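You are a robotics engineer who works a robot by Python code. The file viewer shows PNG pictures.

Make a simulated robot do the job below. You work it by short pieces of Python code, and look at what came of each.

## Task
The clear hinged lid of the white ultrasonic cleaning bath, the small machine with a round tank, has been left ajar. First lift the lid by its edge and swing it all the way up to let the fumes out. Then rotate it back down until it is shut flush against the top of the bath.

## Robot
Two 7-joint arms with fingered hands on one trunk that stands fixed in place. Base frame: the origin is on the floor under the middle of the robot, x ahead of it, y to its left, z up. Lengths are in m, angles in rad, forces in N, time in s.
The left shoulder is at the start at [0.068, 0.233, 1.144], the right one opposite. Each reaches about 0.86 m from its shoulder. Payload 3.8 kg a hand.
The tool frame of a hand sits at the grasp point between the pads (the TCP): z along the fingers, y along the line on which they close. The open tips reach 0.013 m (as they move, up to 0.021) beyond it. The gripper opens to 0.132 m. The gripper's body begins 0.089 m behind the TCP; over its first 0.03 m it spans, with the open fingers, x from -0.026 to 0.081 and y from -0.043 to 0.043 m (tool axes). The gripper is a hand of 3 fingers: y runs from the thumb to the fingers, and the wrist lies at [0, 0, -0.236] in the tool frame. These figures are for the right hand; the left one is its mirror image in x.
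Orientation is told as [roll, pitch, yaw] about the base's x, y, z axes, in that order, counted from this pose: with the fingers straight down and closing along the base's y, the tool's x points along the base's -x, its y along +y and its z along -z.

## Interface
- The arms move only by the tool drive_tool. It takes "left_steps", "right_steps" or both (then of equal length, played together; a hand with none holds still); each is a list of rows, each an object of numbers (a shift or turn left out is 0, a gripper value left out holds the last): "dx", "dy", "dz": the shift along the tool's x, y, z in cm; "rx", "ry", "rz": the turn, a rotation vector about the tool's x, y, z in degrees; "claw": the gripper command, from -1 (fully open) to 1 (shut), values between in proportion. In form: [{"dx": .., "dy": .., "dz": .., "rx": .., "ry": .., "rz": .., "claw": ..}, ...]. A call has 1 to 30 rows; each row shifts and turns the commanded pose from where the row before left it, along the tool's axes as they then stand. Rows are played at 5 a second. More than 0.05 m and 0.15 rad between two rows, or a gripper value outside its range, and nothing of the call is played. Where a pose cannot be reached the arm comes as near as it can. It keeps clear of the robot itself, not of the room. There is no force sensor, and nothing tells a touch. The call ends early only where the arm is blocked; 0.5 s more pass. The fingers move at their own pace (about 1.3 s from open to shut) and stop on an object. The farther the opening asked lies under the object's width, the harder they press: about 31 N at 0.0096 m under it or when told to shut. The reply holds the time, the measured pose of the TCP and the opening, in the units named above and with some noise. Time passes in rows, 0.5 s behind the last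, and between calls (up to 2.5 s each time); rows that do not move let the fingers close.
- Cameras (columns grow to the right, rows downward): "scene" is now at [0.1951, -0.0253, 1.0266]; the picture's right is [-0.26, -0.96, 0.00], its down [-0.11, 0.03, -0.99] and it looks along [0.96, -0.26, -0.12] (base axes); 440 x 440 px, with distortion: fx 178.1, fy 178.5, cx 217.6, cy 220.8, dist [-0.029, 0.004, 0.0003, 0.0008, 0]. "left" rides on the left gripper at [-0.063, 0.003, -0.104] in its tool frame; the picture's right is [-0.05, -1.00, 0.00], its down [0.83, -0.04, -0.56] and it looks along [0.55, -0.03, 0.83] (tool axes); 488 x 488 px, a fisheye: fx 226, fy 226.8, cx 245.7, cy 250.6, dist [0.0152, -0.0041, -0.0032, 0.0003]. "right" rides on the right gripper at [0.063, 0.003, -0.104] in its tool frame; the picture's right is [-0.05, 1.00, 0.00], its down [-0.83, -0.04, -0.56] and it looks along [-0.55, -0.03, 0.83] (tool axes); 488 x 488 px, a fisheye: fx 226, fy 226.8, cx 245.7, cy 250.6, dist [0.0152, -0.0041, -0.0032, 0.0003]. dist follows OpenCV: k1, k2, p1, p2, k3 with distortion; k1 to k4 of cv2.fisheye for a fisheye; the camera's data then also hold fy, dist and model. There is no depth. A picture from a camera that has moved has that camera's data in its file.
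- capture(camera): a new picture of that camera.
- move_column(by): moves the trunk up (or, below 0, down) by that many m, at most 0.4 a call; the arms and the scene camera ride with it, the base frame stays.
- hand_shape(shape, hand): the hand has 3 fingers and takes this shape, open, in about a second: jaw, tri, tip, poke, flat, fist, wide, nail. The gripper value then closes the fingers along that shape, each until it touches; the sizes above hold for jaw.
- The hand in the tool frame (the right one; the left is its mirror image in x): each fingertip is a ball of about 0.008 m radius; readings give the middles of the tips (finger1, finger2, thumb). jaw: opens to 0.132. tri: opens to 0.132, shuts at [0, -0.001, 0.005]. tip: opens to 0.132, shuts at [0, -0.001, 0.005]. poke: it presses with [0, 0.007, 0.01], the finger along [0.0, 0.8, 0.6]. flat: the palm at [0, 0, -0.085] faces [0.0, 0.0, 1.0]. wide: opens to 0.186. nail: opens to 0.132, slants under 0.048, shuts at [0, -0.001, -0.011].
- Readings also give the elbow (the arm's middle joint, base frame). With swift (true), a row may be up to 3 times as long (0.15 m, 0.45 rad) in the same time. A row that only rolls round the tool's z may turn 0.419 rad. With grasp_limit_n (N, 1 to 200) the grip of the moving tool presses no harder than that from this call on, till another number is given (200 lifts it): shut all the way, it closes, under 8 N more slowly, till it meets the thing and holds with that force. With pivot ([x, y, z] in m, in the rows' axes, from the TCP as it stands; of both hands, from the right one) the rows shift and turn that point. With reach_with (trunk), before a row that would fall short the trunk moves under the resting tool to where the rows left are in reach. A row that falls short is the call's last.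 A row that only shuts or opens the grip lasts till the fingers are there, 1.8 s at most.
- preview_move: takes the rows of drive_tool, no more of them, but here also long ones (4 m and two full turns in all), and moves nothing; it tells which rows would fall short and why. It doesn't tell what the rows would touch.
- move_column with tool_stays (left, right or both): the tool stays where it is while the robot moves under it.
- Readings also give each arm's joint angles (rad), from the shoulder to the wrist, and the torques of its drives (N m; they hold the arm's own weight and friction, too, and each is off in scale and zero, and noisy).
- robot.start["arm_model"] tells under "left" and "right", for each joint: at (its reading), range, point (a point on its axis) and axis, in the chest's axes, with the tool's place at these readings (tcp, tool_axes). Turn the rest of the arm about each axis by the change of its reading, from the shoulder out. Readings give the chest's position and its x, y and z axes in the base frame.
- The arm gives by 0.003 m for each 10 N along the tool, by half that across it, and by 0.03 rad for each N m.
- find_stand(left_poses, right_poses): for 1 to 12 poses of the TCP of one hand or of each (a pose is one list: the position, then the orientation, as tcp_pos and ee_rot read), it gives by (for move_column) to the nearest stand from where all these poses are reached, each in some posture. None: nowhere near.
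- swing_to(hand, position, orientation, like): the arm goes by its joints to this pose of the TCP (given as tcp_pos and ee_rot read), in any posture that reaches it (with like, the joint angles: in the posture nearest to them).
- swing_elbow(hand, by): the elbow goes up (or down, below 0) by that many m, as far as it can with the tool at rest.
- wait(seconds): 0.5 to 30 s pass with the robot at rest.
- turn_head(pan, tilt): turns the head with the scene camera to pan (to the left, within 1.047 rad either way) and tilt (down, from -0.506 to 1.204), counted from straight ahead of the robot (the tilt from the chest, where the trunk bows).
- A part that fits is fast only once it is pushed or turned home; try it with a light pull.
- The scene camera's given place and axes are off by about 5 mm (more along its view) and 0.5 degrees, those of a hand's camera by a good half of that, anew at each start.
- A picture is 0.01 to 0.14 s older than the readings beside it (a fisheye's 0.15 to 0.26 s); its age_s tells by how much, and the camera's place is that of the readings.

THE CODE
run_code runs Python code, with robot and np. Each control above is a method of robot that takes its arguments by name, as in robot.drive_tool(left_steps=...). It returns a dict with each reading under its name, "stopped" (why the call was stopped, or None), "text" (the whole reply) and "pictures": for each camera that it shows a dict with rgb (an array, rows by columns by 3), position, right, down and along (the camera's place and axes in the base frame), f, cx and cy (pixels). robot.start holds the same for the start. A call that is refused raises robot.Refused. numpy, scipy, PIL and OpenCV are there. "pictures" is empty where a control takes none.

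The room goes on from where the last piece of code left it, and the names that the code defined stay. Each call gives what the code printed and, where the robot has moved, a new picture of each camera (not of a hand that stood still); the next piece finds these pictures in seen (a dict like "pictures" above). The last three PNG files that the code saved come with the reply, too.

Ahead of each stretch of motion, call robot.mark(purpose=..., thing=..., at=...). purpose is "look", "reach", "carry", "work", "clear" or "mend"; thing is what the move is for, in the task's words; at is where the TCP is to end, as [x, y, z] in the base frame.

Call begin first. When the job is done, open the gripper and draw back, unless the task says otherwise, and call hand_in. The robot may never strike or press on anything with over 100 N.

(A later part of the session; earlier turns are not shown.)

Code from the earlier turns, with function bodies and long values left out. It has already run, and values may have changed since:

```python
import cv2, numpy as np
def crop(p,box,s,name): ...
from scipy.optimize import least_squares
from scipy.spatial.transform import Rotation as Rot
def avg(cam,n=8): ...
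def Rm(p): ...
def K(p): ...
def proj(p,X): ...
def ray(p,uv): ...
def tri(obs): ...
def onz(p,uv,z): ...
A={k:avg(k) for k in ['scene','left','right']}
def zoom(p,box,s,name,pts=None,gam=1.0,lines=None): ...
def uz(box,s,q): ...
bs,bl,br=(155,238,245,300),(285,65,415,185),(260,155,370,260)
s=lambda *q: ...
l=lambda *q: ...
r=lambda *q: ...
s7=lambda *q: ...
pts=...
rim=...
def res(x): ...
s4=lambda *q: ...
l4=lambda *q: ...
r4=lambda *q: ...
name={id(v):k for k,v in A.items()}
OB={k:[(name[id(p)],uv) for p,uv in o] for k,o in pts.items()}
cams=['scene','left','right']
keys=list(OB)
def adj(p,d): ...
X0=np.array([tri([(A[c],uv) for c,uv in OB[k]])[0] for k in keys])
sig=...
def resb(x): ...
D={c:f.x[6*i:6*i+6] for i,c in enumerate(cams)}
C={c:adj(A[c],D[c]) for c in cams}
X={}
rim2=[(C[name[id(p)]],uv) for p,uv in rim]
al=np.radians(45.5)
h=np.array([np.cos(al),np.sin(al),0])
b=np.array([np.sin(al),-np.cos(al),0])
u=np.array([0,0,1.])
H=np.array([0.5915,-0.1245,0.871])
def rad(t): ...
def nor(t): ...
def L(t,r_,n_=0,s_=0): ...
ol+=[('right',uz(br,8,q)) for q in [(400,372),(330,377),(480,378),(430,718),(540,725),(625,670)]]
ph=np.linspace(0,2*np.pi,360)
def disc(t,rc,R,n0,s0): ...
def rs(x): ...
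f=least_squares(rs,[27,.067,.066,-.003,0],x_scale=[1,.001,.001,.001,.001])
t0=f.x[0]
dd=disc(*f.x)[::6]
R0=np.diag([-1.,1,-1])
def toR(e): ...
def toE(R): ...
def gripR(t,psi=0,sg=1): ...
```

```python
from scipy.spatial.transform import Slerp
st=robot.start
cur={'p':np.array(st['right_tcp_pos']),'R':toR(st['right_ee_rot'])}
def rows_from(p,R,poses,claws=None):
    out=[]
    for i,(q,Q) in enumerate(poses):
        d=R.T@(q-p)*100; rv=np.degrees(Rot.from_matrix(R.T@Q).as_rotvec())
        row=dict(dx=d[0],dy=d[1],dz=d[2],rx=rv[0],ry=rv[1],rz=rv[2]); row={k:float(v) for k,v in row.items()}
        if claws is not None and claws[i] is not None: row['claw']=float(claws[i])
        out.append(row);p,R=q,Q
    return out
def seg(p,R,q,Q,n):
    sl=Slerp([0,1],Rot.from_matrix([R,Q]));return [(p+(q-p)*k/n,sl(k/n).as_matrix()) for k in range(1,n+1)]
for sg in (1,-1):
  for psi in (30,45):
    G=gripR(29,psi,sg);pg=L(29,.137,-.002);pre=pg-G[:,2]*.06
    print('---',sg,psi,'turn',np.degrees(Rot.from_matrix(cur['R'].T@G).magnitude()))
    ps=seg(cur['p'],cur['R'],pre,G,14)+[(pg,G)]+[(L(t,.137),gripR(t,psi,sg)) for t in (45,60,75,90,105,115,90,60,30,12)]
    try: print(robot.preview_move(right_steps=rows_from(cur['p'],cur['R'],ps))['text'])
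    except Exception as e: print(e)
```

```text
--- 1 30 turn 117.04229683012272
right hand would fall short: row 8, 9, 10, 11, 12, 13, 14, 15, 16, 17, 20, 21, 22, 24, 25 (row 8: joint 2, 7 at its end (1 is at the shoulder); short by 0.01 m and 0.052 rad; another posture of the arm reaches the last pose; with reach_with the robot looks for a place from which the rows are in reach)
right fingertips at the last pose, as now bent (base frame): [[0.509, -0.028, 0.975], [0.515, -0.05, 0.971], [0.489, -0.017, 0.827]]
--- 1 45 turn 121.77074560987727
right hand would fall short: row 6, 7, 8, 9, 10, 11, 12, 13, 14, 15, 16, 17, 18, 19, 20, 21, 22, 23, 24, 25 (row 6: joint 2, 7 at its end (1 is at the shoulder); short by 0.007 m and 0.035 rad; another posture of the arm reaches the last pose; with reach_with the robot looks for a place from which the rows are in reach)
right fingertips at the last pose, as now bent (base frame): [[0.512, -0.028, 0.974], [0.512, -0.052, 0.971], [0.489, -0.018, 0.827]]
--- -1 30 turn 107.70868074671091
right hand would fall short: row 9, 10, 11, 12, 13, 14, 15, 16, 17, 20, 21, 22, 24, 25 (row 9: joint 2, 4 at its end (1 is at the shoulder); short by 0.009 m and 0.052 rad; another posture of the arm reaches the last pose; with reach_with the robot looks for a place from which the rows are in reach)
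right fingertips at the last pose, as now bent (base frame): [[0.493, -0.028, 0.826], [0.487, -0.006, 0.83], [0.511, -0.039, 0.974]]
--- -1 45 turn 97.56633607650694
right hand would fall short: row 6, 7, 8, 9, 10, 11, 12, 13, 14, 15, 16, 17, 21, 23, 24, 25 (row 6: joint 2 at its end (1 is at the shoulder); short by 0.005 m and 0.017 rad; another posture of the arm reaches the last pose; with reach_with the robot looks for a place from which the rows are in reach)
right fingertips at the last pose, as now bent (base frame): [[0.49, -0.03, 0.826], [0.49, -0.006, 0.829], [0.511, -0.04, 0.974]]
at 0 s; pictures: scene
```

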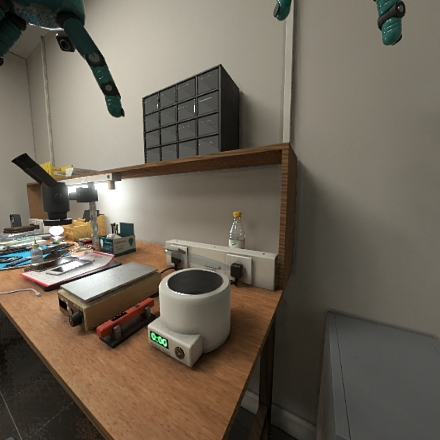

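```python
M=st['arm_model']['right'];rng=np.array(M['range']);at=np.array(M['at'])
cp=np.array(st['chest position']);cA=np.array(st['chest axes']).T
def fk(q,full=False,cp_=None):
    R=np.eye(3);t=np.zeros(3);P=[]
    for i in range(7):
        a=np.array(M['axis'][i]);p=np.array(M['point'][i]);P.append(R@p+t)
        Ri=Rot.from_rotvec(a/np.linalg.norm(a)*(q[i]-at[i])).as_matrix()
        t=R@(p-Ri@p)+t;R=R@Ri
    c=cp if cp_ is None else cp_
    p=c+cA@(R@np.array(M['tcp'])+t);Q=cA@R@np.array(M['tool_axes']).T
    if full: return p,Q,np.array([c+cA@x for x in P])
    return p,Q
print(fk(at,True))
mid=rng.mean(1);half=(rng[:,1]-rng[:,0])/2
def ik(p,Q,q0,w=0.003):
    def r(q):
        a,B=fk(q);return np.r_[(a-p)*3,Rot.from_matrix(Q.T@B).as_rotvec(),w*(q-q0),0.01*((q-mid)/half)**3]
    f=least_squares(r,np.clip(q0,rng[:,0]+1e-3,rng[:,1]-1e-3),bounds=(rng[:,0],rng[:,1]));return f.x,np.linalg.norm(f.fun[:6])
rs_=np.random.RandomState(0)
np.set_printoptions(precision=3,suppress=True,linewidth=160)
for sg in (1,-1):
  for psi in (15,35):
    sols=[]
    for k in range(14):
        q,e=ik(L(29,.137),gripR(29,psi,sg),rng[:,0]+rs_.rand(7)*2*half,w=0)
        if e<.003 and not any(np.abs(q-s_).max()<.3 for s_ in sols): sols.append(q)
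    for q in sols:
        print('sg',sg,'psi',psi)
        for t in (12,29,70,110):
            q2,e=ik(L(t,.137),gripR(t,psi,sg),q);q=q2;print('   ',t,q2,round(e,3),'elbow',fk(q2,True)[2][3])
```

```text
(array([ 0.3759484, -0.2265189,  1.2305933]), array([[-9.9994099e-01, -4.4760000e-04,  2.2211000e-04],
       [-5.2215000e-04,  9.9999995e-01,  1.7460000e-04],
       [-2.2215000e-04,  1.9670000e-04, -9.9994105e-01]]), array([[ 0.04142478, -0.173996  ,  1.12115   ],
       [ 0.04228413, -0.24299582,  1.12084175],
       [ 0.06752607, -0.29618826,  1.19764385],
       [ 0.14821062, -0.40116563,  1.3827061 ],
       [ 0.22633206, -0.35634718,  1.4256418 ],
       [ 0.37591815, -0.22651289,  1.46699875],
       [ 0.37596745, -0.22651428,  1.41195335]]))
sg 1 psi 15
    12 [ 0.289  0.225 -0.332  2.193 -2.862  0.532 -3.002] 0.04 elbow [ 0.057 -0.299  0.801]
    29 [ 0.384  0.18  -0.268  2.292 -2.862  0.813 -2.705] 0.0 elbow [ 0.088 -0.283  0.801]
    70 [ 0.699  0.587 -0.125  2.203 -2.389  0.979 -1.858] 0.0 elbow [ 0.201 -0.39   0.873]
    110 [ 0.815  0.813 -0.099  1.777 -1.682  0.83  -1.694] 0.0 elbow [ 0.229 -0.441  0.933]
sg 1 psi 15
    12 [ 0.39   0.438 -0.528  2.206 -0.206 -0.546  0.761] 0.0 elbow [ 0.095 -0.356  0.82 ]
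    29 [ 0.481  0.463 -0.436  2.299  0.073 -0.757  0.887] 0.0 elbow [ 0.128 -0.361  0.829]
    70 [ 0.702  0.607 -0.138  2.203  0.751 -0.965  1.303] 0.0 elbow [ 0.202 -0.395  0.877]
    110 [ 0.81   0.662  0.038  1.776  1.36  -0.99   1.414] 0.0 elbow [ 0.232 -0.406  0.905]
sg 1 psi 35
    12 [ 0.603  0.436 -0.854  2.213  2.418  1.15  -1.927] 0.0 elbow [ 0.159 -0.338  0.83 ]
    29 [ 0.674  0.387 -0.657  2.339  2.811  1.323 -1.987] 0.0 elbow [ 0.185 -0.321  0.835]
    70 [ 1.228 -0.401  0.419  2.165  2.862  1.983 -2.631] 0.208 elbow [ 0.257 -0.067  0.933]
    110 [ 2.02  -0.176  1.845  1.646  2.566  2.007 -3.002] 0.011 elbow [ 0.353 -0.081  1.124]
sg 1 psi 35
    12 [ 0.481  0.308 -0.735  2.207 -0.723 -1.021  1.051] 0.0 elbow [ 0.118 -0.307  0.81 ]
    29 [ 0.59   0.261 -0.573  2.335 -0.338 -1.269  0.994] 0.0 elbow [ 0.155 -0.29   0.817]
    70 [ 0.993  0.756 -0.32   2.212  0.711 -1.376  1.642] 0.0 elbow [ 0.275 -0.408  0.949]
    110 [ 1.06   0.887 -0.198  1.628  1.503 -1.198  1.521] 0.0 elbow [ 0.28  -0.438  0.99 ]
sg -1 psi 15
    12 [ 0.72   0.81  -0.944  2.222 -0.64  -0.782 -1.581] 0.0 elbow [ 0.195 -0.434  0.901]
    29 [ 0.785  0.876 -0.837  2.315 -0.298 -0.823 -1.483] 0.0 elbow [ 0.213 -0.446  0.925]
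    70 [ 0.914  1.119 -0.589  2.216  0.508 -0.605 -1.167] 0.0 elbow [ 0.229 -0.491  1.007]
    110 [ 0.826  0.884 -0.168  1.778  1.51  -0.754 -1.684] 0.0 elbow [ 0.228 -0.455  0.949]
sg -1 psi 15
    12 [ 0.186 -0.16  -0.168  2.194  0.534 -0.678  2.684] 0.0 elbow [ 0.016 -0.184  0.803]
    29 [ 0.314 -0.267 -0.041  2.288  0.462 -0.993  3.002] 0.0 elbow [ 0.054 -0.15   0.81 ]
    70 [ 1.525 -0.401  1.393  1.996  0.266 -2.007  3.002] 0.228 elbow [ 0.295 -0.062  0.983]
    110 [ 2.31   0.047  2.511  1.789 -0.684 -1.825  2.782] 0.0 elbow [ 0.359 -0.114  1.219]
sg -1 psi 15
    12 [ 0.204 -0.071 -0.215  2.194 -2.676  0.631 -0.318] 0.0 elbow [ 0.023 -0.21   0.799]
    29 [ 0.342 -0.011 -0.17   2.29  -2.764  0.88   0.172] 0.0 elbow [ 0.069 -0.226  0.797]
    70 [ 0.688  0.434 -0.031  2.202 -2.388  1.092  1.145] 0.0 elbow [ 0.197 -0.349  0.85 ]
    110 [ 0.81   0.726 -0.019  1.776 -1.74   0.923  1.43 ] 0.0 elbow [ 0.231 -0.421  0.916]
sg -1 psi 15
    12 [ 0.942  0.92  -1.204  2.229  2.425  0.935  1.81 ] 0.0 elbow [ 0.243 -0.444  0.95 ]
    29 [ 1.101  1.041 -1.212  2.325  2.685  0.948  2.06 ] 0.0 elbow [ 0.266 -0.46   1.004]
    70 [ 1.484  1.382 -1.391  2.231  2.862  0.503  3.002] 0.041 elbow [ 0.257 -0.499  1.137]
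    110 [ 0.738  1.002 -0.565  1.789  2.862 -0.084  3.002] 0.403 elbow [ 0.199 -0.48   0.955]
sg -1 psi 35
    12 [ 0.496  0.325 -0.75   2.208  2.417  1.037  1.072] 0.0 elbow [ 0.123 -0.312  0.812]
    29 [ 0.581  0.245 -0.564  2.334  2.802  1.262  0.974] 0.0 elbow [ 0.151 -0.285  0.815]
    70 [ 1.227 -0.401  0.417  2.165  2.862  1.983  0.511] 0.208 elbow [ 0.257 -0.067  0.933]
    110 [ 2.292 -0.034  2.259  1.645  2.216  1.796 -0.12 ] 0.0 elbow [ 0.353 -0.096  1.211]
sg -1 psi 35
    12 [ 0.654  0.479 -0.905  2.215 -0.719 -1.199 -1.868] 0.0 elbow [ 0.176 -0.347  0.839]
    29 [ 0.743  0.474 -0.727  2.343 -0.319 -1.363 -1.87 ] 0.0 elbow [ 0.207 -0.342  0.853]
    70 [ 1.073  0.93  -0.473  2.217  0.753 -1.242 -1.344] 0.0 elbow [ 0.279 -0.442  0.995]
    110 [ 1.074  0.938 -0.259  1.629  1.55  -1.142 -1.618] 0.0 elbow [ 0.278 -0.447  1.002]
at 0 s; pictures: none, as the robot has not moved
```

```python
PSI=28;T0=29.5
G=gripR(T0,PSI);pg=L(T0,.136,-.002);pre=pg-G[:,2]*.075
qpre,e=ik(pre,G,np.array([.5,.5,-.5,2.3,-.1,-.95,.95]));print(qpre,e,pre,toE(G))
def bh(p): d=p-H;return np.array([d@b,d@h,p[2]])
for a in np.linspace(0,1,11):
    p,Q,J=fk(at+(qpre-at)*a,True)
    print(round(a,1),'tcp',p,'bh',bh(p),'z',Q[:,2],'elbow',J[3],'wrist',J[5])
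print('cabinet',tri([(C[c],uv) for c,uv in [l4(825,716),r4(368,120)]]))
print('shelf',[bh(x) for x in [tri([(C[c],uv) for c,uv in [s4(999,50),r4(152,1052)]])[0]]])
```

```text
[ 0.068 -0.401 -0.287  2.513  0.037 -1.026 -0.038] 0.04820836346618953 [ 0.438 -0.067  0.954] [ 1.311  0.45  -1.325]
0.0 tcp [ 0.376 -0.227  1.231] bh [-0.082 -0.224  1.231] z [ 0.  0. -1.] elbow [ 0.148 -0.401  1.383] wrist [ 0.376 -0.227  1.467]
0.1 tcp [ 0.407 -0.25   1.194] bh [-0.043 -0.219  1.194] z [ 0.082  0.408 -0.909] elbow [ 0.133 -0.478  1.324] wrist [ 0.388 -0.347  1.409]
0.2 tcp [ 0.436 -0.268  1.164] bh [-0.01  -0.211  1.164] z [ 0.216  0.718 -0.661] elbow [ 0.111 -0.533  1.247] wrist [ 0.385 -0.438  1.321]
0.3 tcp [ 0.463 -0.286  1.137] bh [ 0.021 -0.206  1.137] z [ 0.392  0.86  -0.326] elbow [ 0.085 -0.562  1.156] wrist [ 0.37  -0.49   1.214]
0.4 tcp [ 0.485 -0.307  1.105] bh [ 0.052 -0.204  1.105] z [ 0.583  0.813 -0.003] elbow [ 0.058 -0.561  1.062] wrist [ 0.347 -0.499  1.105]
0.5 tcp [ 0.501 -0.322  1.06 ] bh [ 0.074 -0.204  1.06 ] z [0.758 0.616 0.212] elbow [ 0.032 -0.531  0.973] wrist [ 0.322 -0.468  1.01 ]
0.6 tcp [ 0.508 -0.321  1.005] bh [ 0.078 -0.199  1.005] z [0.893 0.363 0.266] elbow [ 0.009 -0.473  0.896] wrist [ 0.297 -0.407  0.942]
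0.7 tcp [ 0.505 -0.291  0.948] bh [ 0.055 -0.179  0.948] z [0.972 0.159 0.17 ] elbow [-0.008 -0.395  0.839] wrist [ 0.275 -0.329  0.908]
0.8 tcp [ 0.494 -0.23   0.908] bh [ 0.004 -0.144  0.908] z [ 0.996  0.084 -0.006] elbow [-0.018 -0.302  0.808] wrist [ 0.258 -0.25   0.91 ]
0.9 tcp [ 0.475 -0.146  0.904] bh [-0.069 -0.097  0.904] z [ 0.974  0.159 -0.164] elbow [-0.021 -0.203  0.806] wrist [ 0.245 -0.183  0.943]
1.0 tcp [ 0.449 -0.06   0.945] bh [-0.147 -0.054  0.945] z [ 0.915  0.339 -0.219] elbow [-0.015 -0.109  0.832] wrist [ 0.233 -0.14   0.997]
cabinet (array([ 0.381, -0.275,  0.64 ]), [array([-4.7,  6.3]), array([-2.9,  7.7])])
shelf [array([ 0.179, -0.132,  1.175])]
at 0 s; pictures: none, as the robot has not moved
```

```python
cen=np.array([.5439,-.0793]);lidp=np.array([L(T0,.066+R_*np.cos(a),0,R_*np.sin(a)) for R_ in (.03,.05,.069) for a in ph[::5]]+[L(T0,.15,0,s_) for s_ in (-.015,0,.015)])
def clear(p,Q,op=.075):
    pts_=np.array([p+Q@np.array(v) for v in [(.012,op,.005),(-.012,op,.005),(0,-op,.004),(0,-op,-.04),(.012,op,-.04),(-.012,op,-.04),(.07,0,-.1),(0,0,-.09)]])
    dl=np.min(np.linalg.norm(pts_[:,None]-lidp[None],axis=2))
    db=np.min(np.hypot(np.maximum(np.linalg.norm(pts_[:,:2]-cen,axis=1)-.069,0),np.maximum(pts_[:,2]-.865,0)))
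    return round(dl,3),round(db,3),round(pts_[:,2].min(),3)
for (r_,n_,s_,psi) in [(.14,.01,-.08,5),(.145,.0,-.065,10),(.14,.02,-.07,10)]:
    G1=gripR(T0,psi);p1=L(T0,r_,n_,s_)
    q1,e=ik(p1,G1,np.array([.4,.5,-.5,2.3,-.1,-.85,.95]));print(q1,round(e,4),p1)
    for a in np.linspace(.3,1,8):
        p,Q,J=fk(at+(q1-at)*a,True);print('   ',round(a,1),'bh',bh(p),clear(p,Q),'elbow',J[3])
print('cabinet top', [onz(C['left'],l4(*q)[1],z_) for z_ in (.55,.62) for q in [(825,716),(1135,480)]], tri([(C[c],uv) for c,uv in [s4(1150,722),l4(1135,480),r4(65,510)]]))
```

```text
[ 0.285  0.832 -0.337  2.407  0.28  -0.389  0.972] 0.0002 [ 0.452 -0.1    0.949]
    0.3 bh [-0.043 -0.191  1.16 ] (np.float64(0.251), np.float64(0.283), np.float64(1.101)) elbow [ 0.116 -0.523  1.266]
    0.4 bh [-0.029 -0.177  1.144] (np.float64(0.218), np.float64(0.249), np.float64(1.076)) elbow [ 0.106 -0.547  1.214]
    0.5 bh [-0.015 -0.165  1.125] (np.float64(0.188), np.float64(0.218), np.float64(1.052)) elbow [ 0.097 -0.56   1.158]
    0.6 bh [-0.004 -0.153  1.099] (np.float64(0.156), np.float64(0.184), np.float64(1.024)) elbow [ 0.089 -0.563  1.1  ]
    0.7 bh [-0.002 -0.139  1.064] (np.float64(0.116), np.float64(0.144), np.float64(0.985)) elbow [ 0.084 -0.555  1.042]
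    0.8 bh [-0.017 -0.122  1.022] (np.float64(0.066), np.float64(0.096), np.float64(0.945)) elbow [ 0.08  -0.536  0.986]
    0.9 bh [-0.055 -0.101  0.98 ] (np.float64(0.026), np.float64(0.051), np.float64(0.909)) elbow [ 0.078 -0.507  0.935]
    1.0 bh [-0.117 -0.08   0.949] (np.float64(0.075), np.float64(0.05), np.float64(0.883)) elbow [ 0.077 -0.469  0.89 ]
[ 0.302  0.659 -0.357  2.435  0.21  -0.582  0.896] 0.0002 [ 0.456 -0.082  0.942]
    0.3 bh [-0.03  -0.187  1.161] (np.float64(0.25), np.float64(0.28), np.float64(1.1)) elbow [ 0.112 -0.531  1.252]
    0.4 bh [-0.012 -0.173  1.144] (np.float64(0.218), np.float64(0.247), np.float64(1.075)) elbow [ 0.102 -0.553  1.193]
    0.5 bh [ 0.005 -0.162  1.123] (np.float64(0.19), np.float64(0.217), np.float64(1.05)) elbow [ 0.092 -0.563  1.13 ]
    0.6 bh [ 0.017 -0.15   1.093] (np.float64(0.158), np.float64(0.181), np.float64(1.016)) elbow [ 0.085 -0.56   1.067]
    0.7 bh [ 0.016 -0.135  1.053] (np.float64(0.114), np.float64(0.136), np.float64(0.973)) elbow [ 0.08  -0.543  1.005]
    0.8 bh [-0.005 -0.114  1.008] (np.float64(0.057), np.float64(0.081), np.float64(0.931)) elbow [ 0.077 -0.515  0.947]
    0.9 bh [-0.053 -0.09   0.968] (np.float64(0.019), np.float64(0.034), np.float64(0.897)) elbow [ 0.076 -0.475  0.896]
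    1.0 bh [-0.126 -0.065  0.942] (np.float64(0.078), np.float64(0.046), np.float64(0.877)) elbow [ 0.075 -0.426  0.854]
[ 0.322  0.71  -0.305  2.449  0.281 -0.596  0.907] 0.0002 [ 0.463 -0.096  0.957]
    0.3 bh [-0.038 -0.183  1.171] (np.float64(0.252), np.float64(0.285), np.float64(1.11)) elbow [ 0.113 -0.529  1.256]
    0.4 bh [-0.02  -0.169  1.16 ] (np.float64(0.225), np.float64(0.257), np.float64(1.091)) elbow [ 0.103 -0.551  1.2  ]
    0.5 bh [-0.001 -0.158  1.144] (np.float64(0.202), np.float64(0.231), np.float64(1.071)) elbow [ 0.095 -0.562  1.139]
    0.6 bh [ 0.015 -0.148  1.117] (np.float64(0.174), np.float64(0.2), np.float64(1.039)) elbow [ 0.089 -0.561  1.077]
    0.7 bh [ 0.019 -0.134  1.078] (np.float64(0.134), np.float64(0.158), np.float64(0.998)) elbow [ 0.085 -0.547  1.016]
    0.8 bh [ 0.002 -0.116  1.032] (np.float64(0.078), np.float64(0.105), np.float64(0.955)) elbow [ 0.083 -0.521  0.959]
    0.9 bh [-0.042 -0.093  0.988] (np.float64(0.016), np.float64(0.055), np.float64(0.917)) elbow [ 0.083 -0.485  0.908]
    1.0 bh [-0.112 -0.07   0.957] (np.float64(0.063), np.float64(0.045), np.float64(0.892)) elbow [ 0.084 -0.439  0.865]
cabinet top [array([ 0.384, -0.346,  0.55 ]), array([ 0.702, -0.671,  0.55 ]), array([ 0.399, -0.3  ,  0.62 ]), array([ 0.684, -0.592,  0.62 ])] (array([ 0.679, -0.582,  0.622]), [array([-0.5, -0.6]), array([-1.4,  0.6]), array([-0.9,  0.9])])
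at 0 s; pictures: none, as the robot has not moved
```

```python
for q in [(575,1030),(700,945),(815,862)]:
    p=onz(C['left'],l4(*q)[1],0);print(p,bh(p))
zoom(A['right'],(60,0,300,200),4,'a.png',gam=.7)
for (r_,n_,s_,psi) in [(.15,.02,-.115,3),(.16,.01,-.11,0)]:
    G1=gripR(T0,psi);p1=L(T0,r_,n_,s_)
    q1,e=ik(p1,G1,np.array([.3,.7,-.4,2.3,.1,-.55,.95]));print(q1,round(e,4),p1)
    for a in np.linspace(.3,1,8):
        p,Q,J=fk(at+(q1-at)*a,True);print('   ',round(a,1),'bh',bh(p),np.array(clear(p,Q)),'elbow',J[3],bh(J[3]))
```

```text
[-0.336 -0.405  0.   ] [-0.465 -0.851  0.   ]
[-0.152 -0.594  0.   ] [-0.201 -0.856  0.   ]
[ 0.022 -0.768  0.   ] [ 0.045 -0.858  0.   ]
[ 0.166  0.935 -0.246  2.475  0.356 -0.294  0.968] 0.0003 [ 0.425 -0.122  0.962]
    0.3 bh [-0.061 -0.193  1.153] [0.244 0.277 1.095] elbow [ 0.119 -0.518  1.274] [-0.061 -0.612  1.274]
    0.4 bh [-0.054 -0.18   1.138] [0.209 0.243 1.07 ] elbow [ 0.108 -0.542  1.226] [-0.052 -0.637  1.226]
    0.5 bh [-0.044 -0.169  1.121] [0.18  0.213 1.048] elbow [ 0.096 -0.558  1.174] [-0.049 -0.656  1.174]
    0.6 bh [-0.035 -0.16   1.099] [0.151 0.184 1.025] elbow [ 0.085 -0.564  1.12 ] [-0.053 -0.669  1.12 ]
    0.7 bh [-0.031 -0.151  1.069] [0.118 0.15  0.992] elbow [ 0.074 -0.561  1.066] [-0.063 -0.674  1.066]
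    0.8 bh [-0.041 -0.141  1.032] [0.081 0.113 0.956] elbow [ 0.064 -0.548  1.013] [-0.079 -0.671  1.013]
    0.9 bh [-0.07  -0.128  0.994] [0.059 0.08  0.922] elbow [ 0.055 -0.526  0.963] [-0.101 -0.662  0.963]
    1.0 bh [-0.121 -0.115  0.962] [0.089 0.081 0.897] elbow [ 0.048 -0.495  0.918] [-0.128 -0.646  0.918]
[ 0.184  0.94  -0.3    2.454  0.332 -0.231  0.971] 0.0003 [ 0.419 -0.109  0.958]
    0.3 bh [-0.058 -0.197  1.148] [0.245 0.277 1.09 ] elbow [ 0.119 -0.518  1.274] [-0.061 -0.612  1.274]
    0.4 bh [-0.052 -0.185  1.13 ] [0.208 0.24  1.062] elbow [ 0.108 -0.542  1.226] [-0.052 -0.637  1.226]
    0.5 bh [-0.044 -0.173  1.111] [0.176 0.208 1.038] elbow [ 0.097 -0.558  1.174] [-0.049 -0.656  1.174]
    0.6 bh [-0.038 -0.163  1.088] [0.144 0.176 1.013] elbow [ 0.086 -0.564  1.12 ] [-0.052 -0.667  1.12 ]
    0.7 bh [-0.038 -0.152  1.058] [0.11  0.141 0.981] elbow [ 0.076 -0.561  1.066] [-0.062 -0.672  1.066]
    0.8 bh [-0.051 -0.139  1.023] [0.074 0.104 0.946] elbow [ 0.067 -0.548  1.013] [-0.077 -0.669  1.013]
    0.9 bh [-0.082 -0.125  0.987] [0.06  0.076 0.915] elbow [ 0.059 -0.526  0.963] [-0.099 -0.659  0.963]
    1.0 bh [-0.134 -0.11   0.958] [0.097 0.085 0.893] elbow [ 0.052 -0.495  0.917] [-0.125 -0.643  0.917]
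at 0 s; pictures: a.png
```

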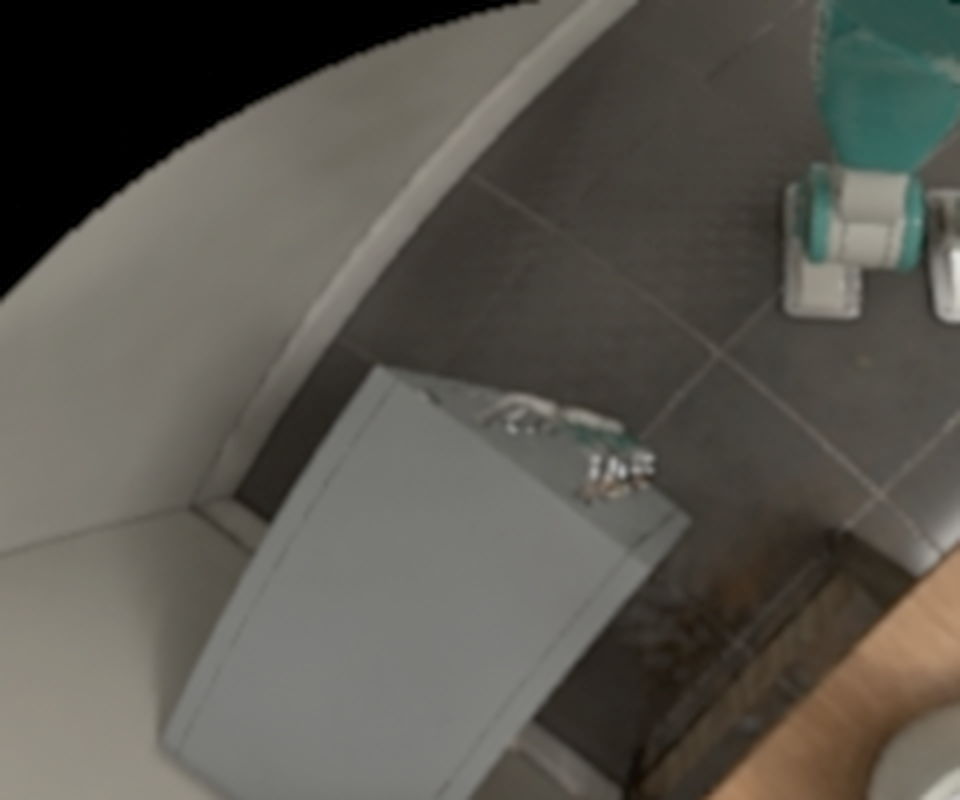

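```python
import warnings;warnings.filterwarnings('ignore')
G1=gripR(T0,3);p1=L(T0,.15,.012,-.103)
q1,e=ik(p1,G1,np.array([.3,.7,-.4,2.3,.1,-.55,.95]))
robot.mark(purpose='reach',thing='lid of the ultrasonic cleaning bath',at=[float(v) for v in p1])
o=robot.swing_to(hand='right',position=[float(v) for v in p1],orientation=[float(v) for v in toE(G1)],like=[float(v) for v in q1])
print(o['text'],p1,toE(G1))
```

```text
time: 5.5
left_tcp_pos: [0.4699, 0.1076, 1.1437]
left_ee_rot: [0.0, 0.001, 0.0]
left_finger_gap: 0.132
left_shape: jaw
left_fingertips: [[-0.0107, 0.074, 0.0038], [0.012, 0.0742, 0.0049], [0.0001, -0.0749, 0.0042]]
left_joint angles: [2.197, 0.965, -1.145, 1.559, -1.176, 1.904, -0.384]
left_joint torques: [13.55, 3.31, 6.67, -3.39, -0.18, -0.04, 0.18]
left_elbow: [0.3409, 0.3522, 1.2724]
right_tcp_pos: [0.4299, -0.1106, 0.9543]
right_ee_rot: [1.542, 0.513, -0.834]
right_finger_gap: 0.1319
right_shape: jaw
right_fingertips: [[0.0119, 0.0741, 0.0053], [-0.0115, 0.0742, 0.0044], [-0.0005, -0.0747, 0.0039]]
right_joint angles: [0.251, 1.014, -0.379, 2.457, -0.068, -0.293, 1.407]
right_joint torques: [4.11, 6.29, 3.92, 4.05, -0.2, 0.66, -0.07]
right_elbow: [0.0731, -0.5048, 0.9324]
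trunk travel left (down, up): [-0.425, 0.057]
chest position: [0.0234, 0.0004, 1.129]
chest axes: [[0.9389, 0.0, -0.3443], [0.0, 1.0, 0.0], [0.3443, 0.0, 0.9389]]
head pan, tilt: [-0.267, 0.119] [ 0.43  -0.111  0.955] [ 1.541  0.514 -0.837]
at 5 s; pictures: scene, right
```

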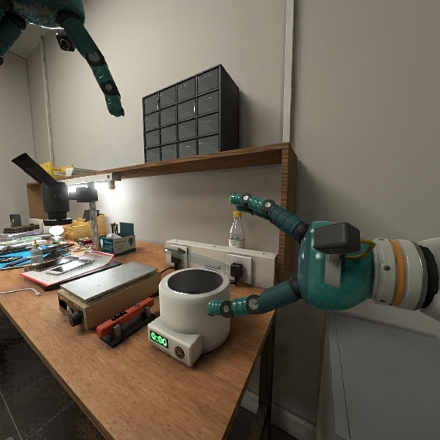

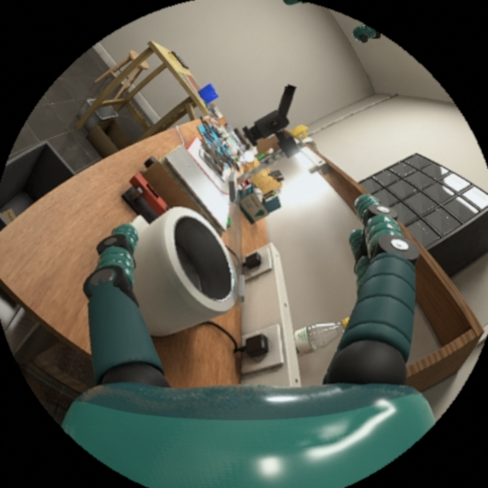

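```python
def shot(n=5): return {c:adj(avg(c,n),D[c]) for c in cams}
B=shot()
tabp=np.array([X[k] for k in ['tabFL','tabFR','tabBR','tabBL','hingeL','hingeR','boxTR','boxTL']])
def tips(o,hand='right'):
    p=np.array(o[hand+'_tcp_pos']);R=toR(o[hand+'_ee_rot']);return p+np.array(o[hand+'_fingertips'])@R.T
zoom(B['right'],(150,160,290,330),7,'a.png',pts=np.r_[tabp,dd[::3]])
zoom(B['scene'],(150,180,290,340),7,'b.png',pts=np.r_[tabp,tips(o)])
zoom(B['left'],(285,65,455,235),6,'c.png',pts=np.r_[tabp,tips(o)])
```

```text
at 5 s; pictures: a.png, b.png, c.png
```

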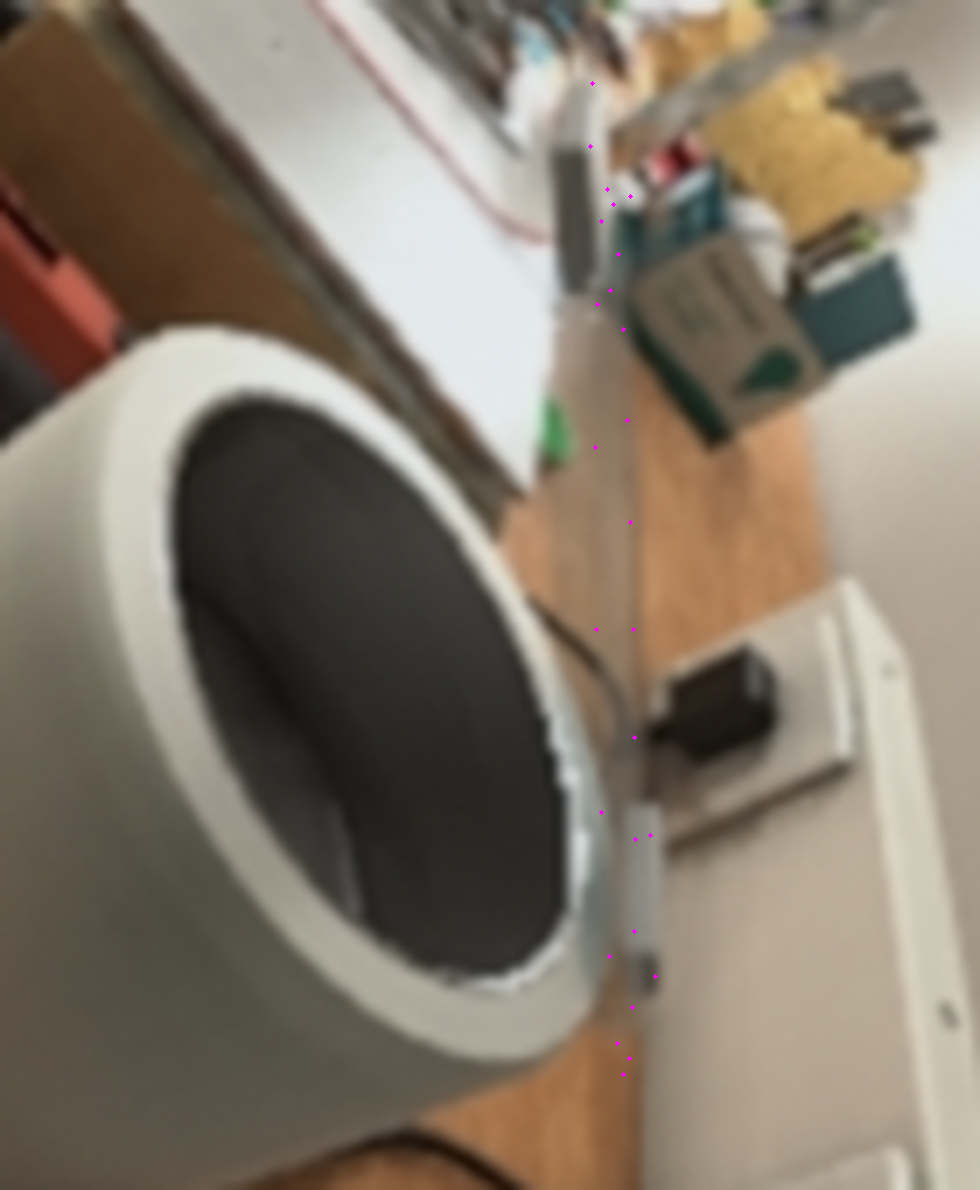

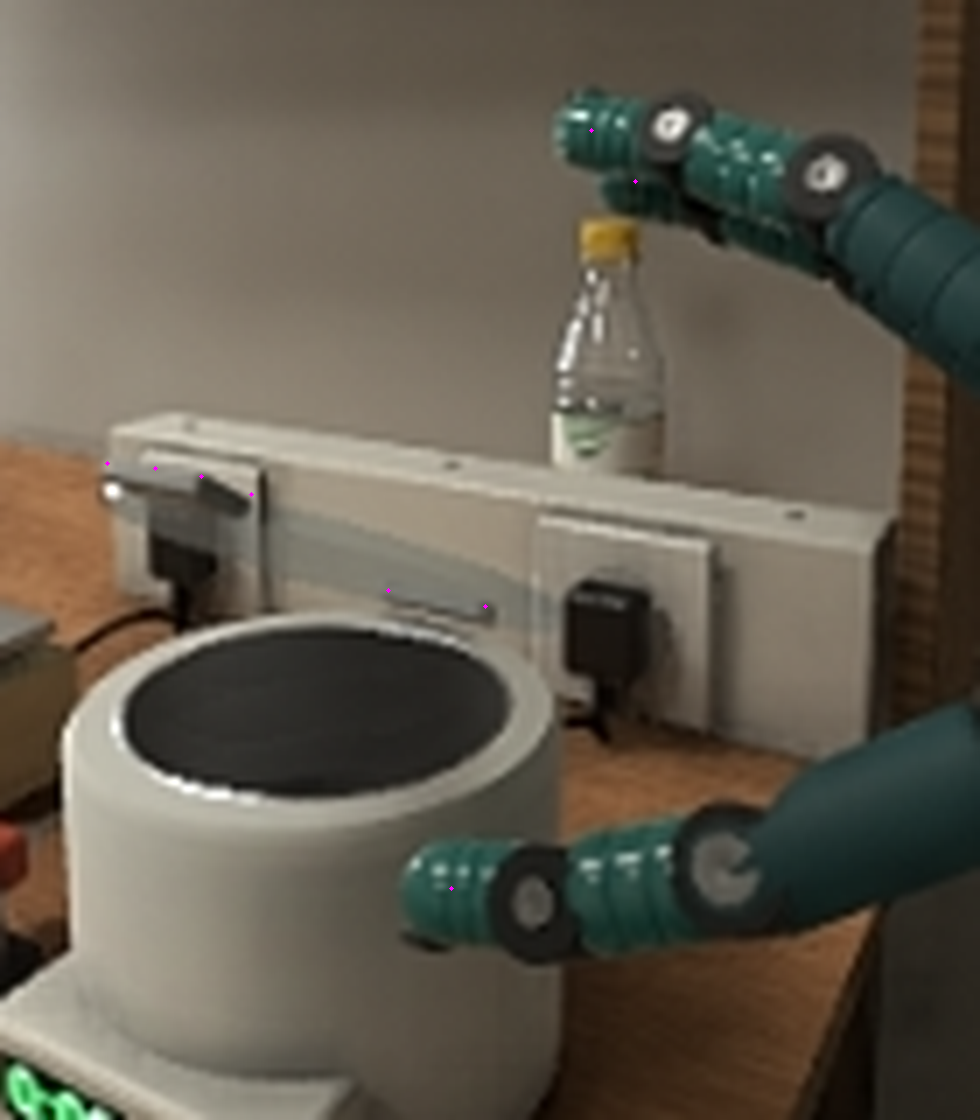

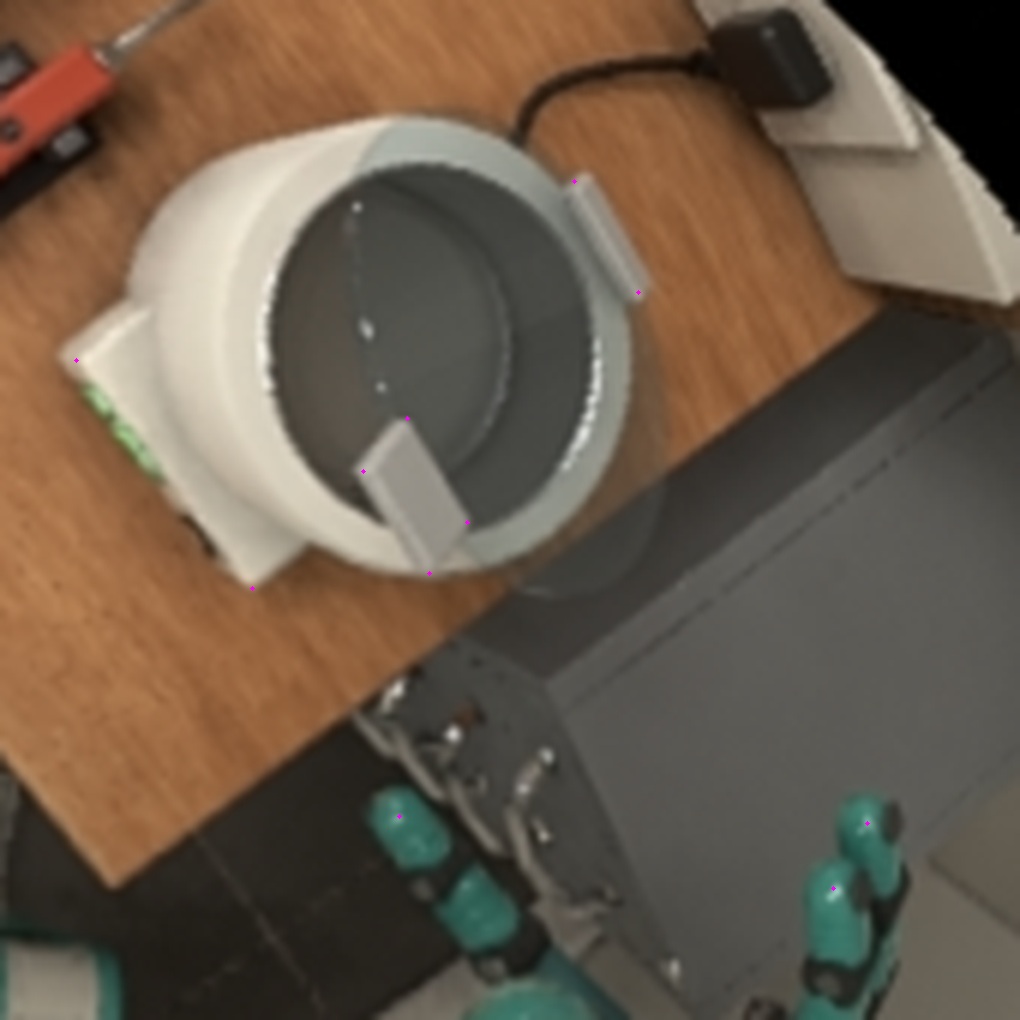

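```python
PSI=16;RG=.137;NG=-.002;SG=-.006
def now(o): return np.array(o['right_tcp_pos']),toR(o['right_ee_rot'])
cmd=[p1,G1]
def ease(n): 
    k=np.arange(1,n+1)/n;return 0.5*k+0.5*(1-np.cos(np.pi*k))/2
def seg(p,R,q,Q,n):
    sl=Slerp([0,1],Rot.from_matrix([R,Q]));return [(p+(q-p)*k,sl(min(k,1)).as_matrix()) for k in ease(n)]
def go(ps,claws=None,**kw):
    rows=rows_from(cmd[0],cmd[1],ps,claws)
    pv=robot.preview_move(right_steps=rows)['text']
    if 'short' in pv and 'no row' not in pv.lower(): print('PREVIEW:',pv);return None
    o=robot.drive_tool(right_steps=rows,**kw)
    cmd[0],cmd[1]=ps[-1]
    p,R=now(o)
    print('t',o['time'],'stopped',o['stopped'],'err mm',((p-cmd[0])*1000).round(1),'deg',np.degrees(Rot.from_matrix(cmd[1].T@R).as_rotvec()).round(1),'gap',o['right_finger_gap'])
    print('tips',o['right_fingertips'],'\nq',o['right_joint angles'],'tau',o['right_joint torques'],'elbow',o['right_elbow'])
    return o
def gp(t): return (L(t,RG,NG,SG),gripR(t,PSI))
ps=seg(p1,G1,*gp(T0),7)
cl=list(np.minimum(np.linspace(-.7,.8,7),.5))
full=ps+[gp(t) for t in list(range(35,121,8))+list(range(110,9,-10))]
print(robot.preview_move(right_steps=rows_from(p1,G1,full))['text'])
robot.mark(purpose='reach',thing='edge tab of the clear lid',at=[float(v) for v in ps[-1][0]])
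o=go(ps,cl)
if o:
    B=shot()
    zoom(B['right'],(170,150,320,330),6,'a.png',pts=np.r_[tabp,tips(o)])
    zoom(B['scene'],(140,200,280,340),7,'b.png',pts=np.r_[tabp,tips(o)])
    zoom(B['left'],(285,65,455,235),6,'c.png',pts=np.r_[tabp,tips(o)])
```

```text
every row is in reach
right fingertips at the last pose, as now bent (base frame): [[0.499, -0.03, 0.968], [0.51, -0.05, 0.964], [0.485, -0.022, 0.819]]
t 7.3 stopped None err mm [1.4 0.9 0.4] deg [-0.1  0.   0.2] gap 0.0415
tips [[0.0114, 0.0259, 0.0046], [-0.0112, 0.0259, 0.0054], [0.0001, -0.0327, 0.0055]] 
q [0.595, 0.681, -0.606, 2.327, -0.126, -0.792, 1.288] tau [8.73, 2.76, 3.4, 4.54, -0.5, 0.57, -0.07] elbow [0.1658, -0.4135, 0.8675]
at 7 s; pictures: scene, right, a.png, b.png, c.png
```

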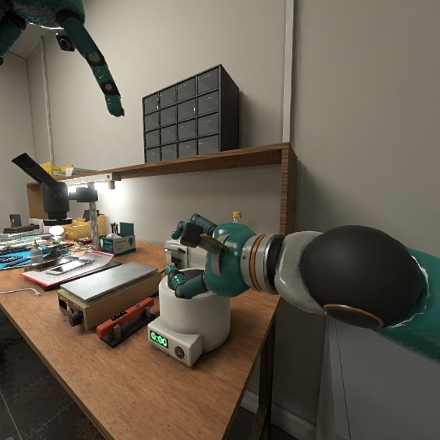

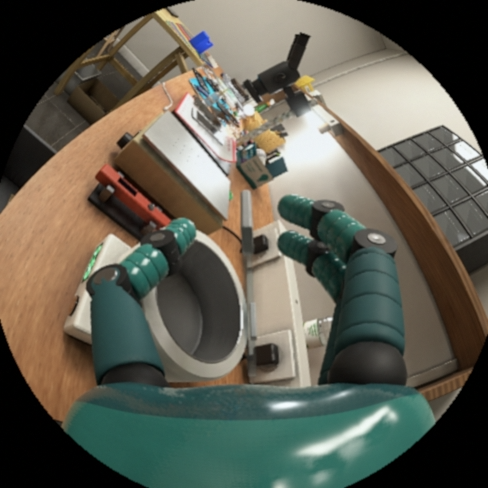

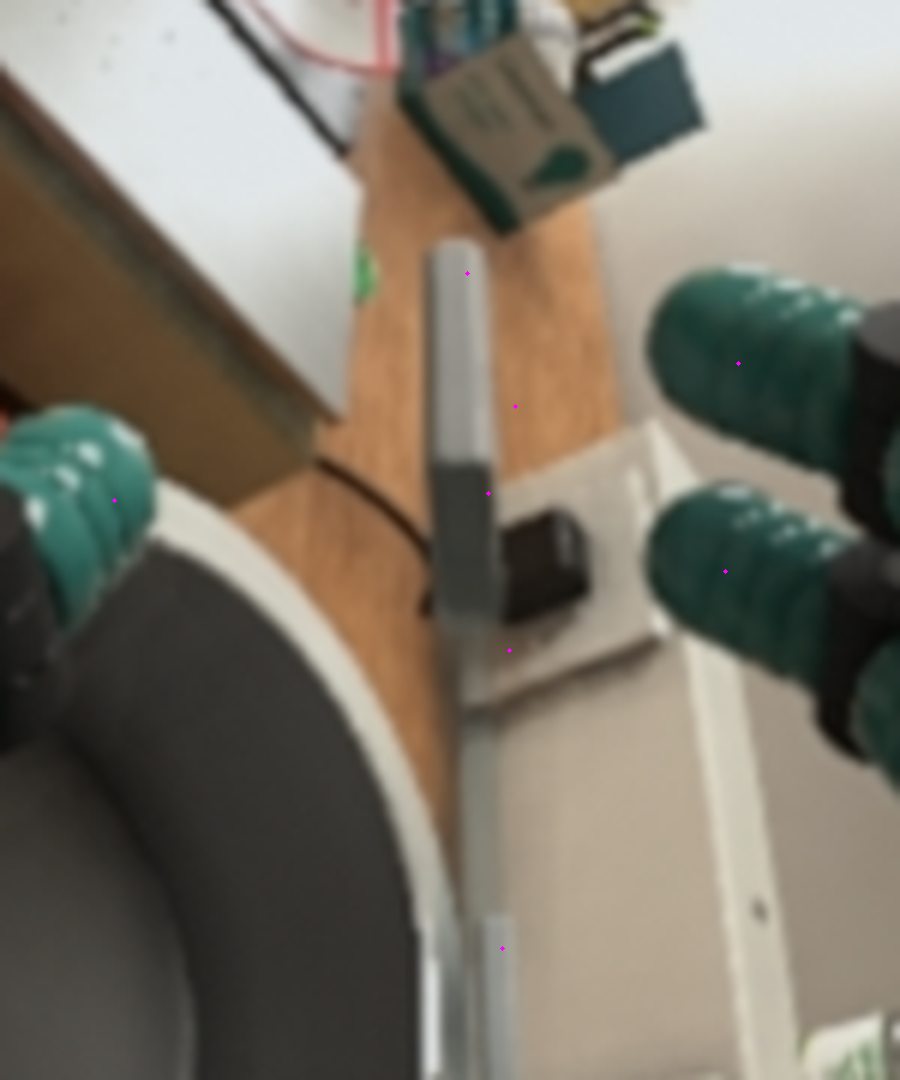

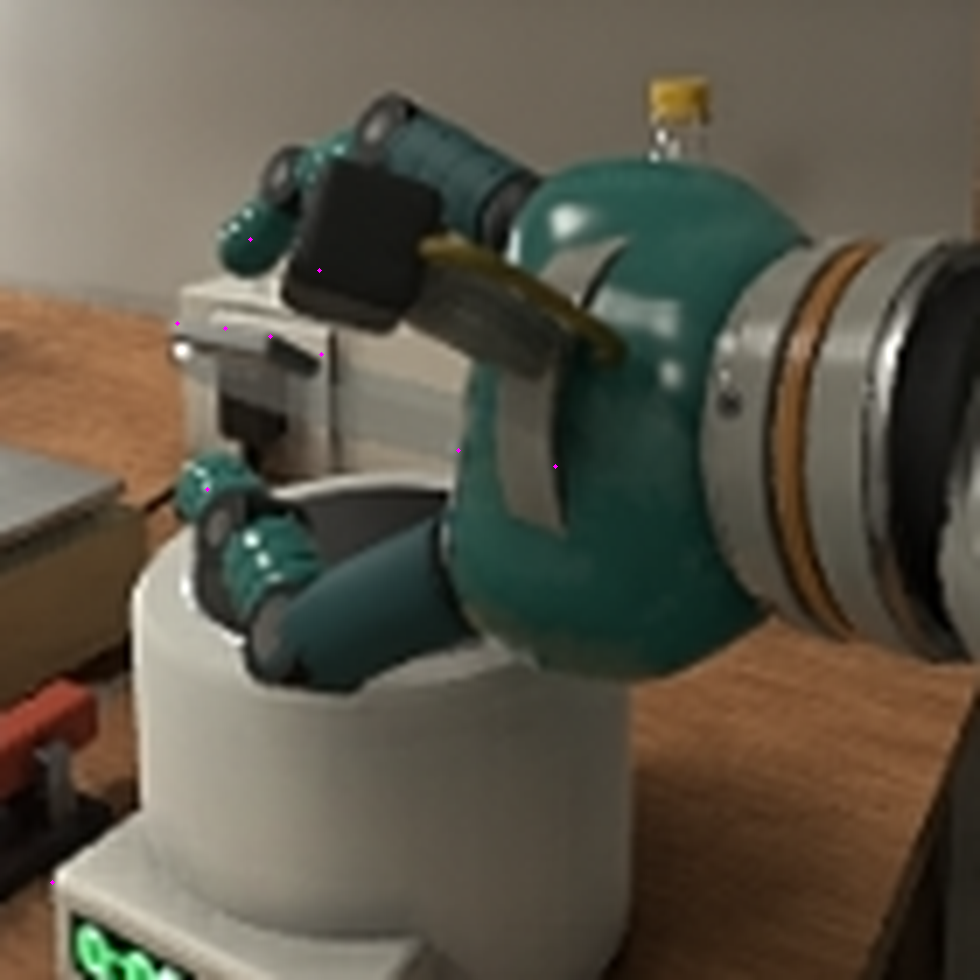

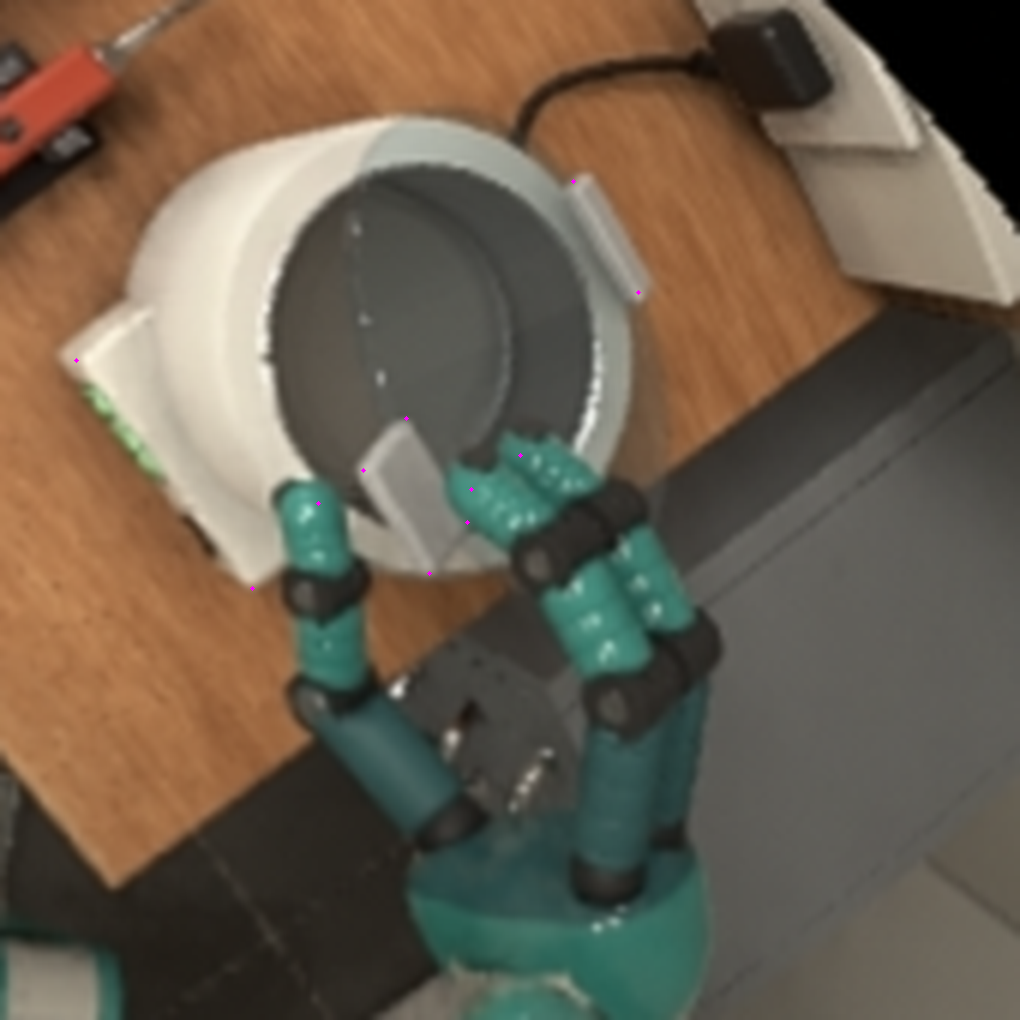

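```python
REF=shot(6)
robot.mark(purpose='reach',thing='edge tab of the clear lid',at=[float(v) for v in cmd[0]])
o=go([tuple(cmd)],[1.0],grasp_limit_n=4)
B=shot()
zoom(B['right'],(170,150,320,330),6,'a.png',pts=tips(o))
zoom(B['left'],(285,65,455,235),6,'c.png',pts=np.r_[tabp,tips(o)])
```

```text
t 9.2 stopped None err mm [ 1.4  1.1 -0. ] deg [0.  0.1 0.2] gap 0.0033
tips [[0.0115, 0.0076, 0.0049], [-0.012, 0.0074, 0.0048], [0.0001, -0.0116, 0.0037]] 
q [0.595, 0.681, -0.606, 2.327, -0.126, -0.792, 1.288] tau [9.31, 2.74, 3.68, 4.57, -0.47, 0.67, -0.04] elbow [0.1658, -0.4135, 0.8675]
at 9 s; pictures: scene, right, a.png, c.png
```

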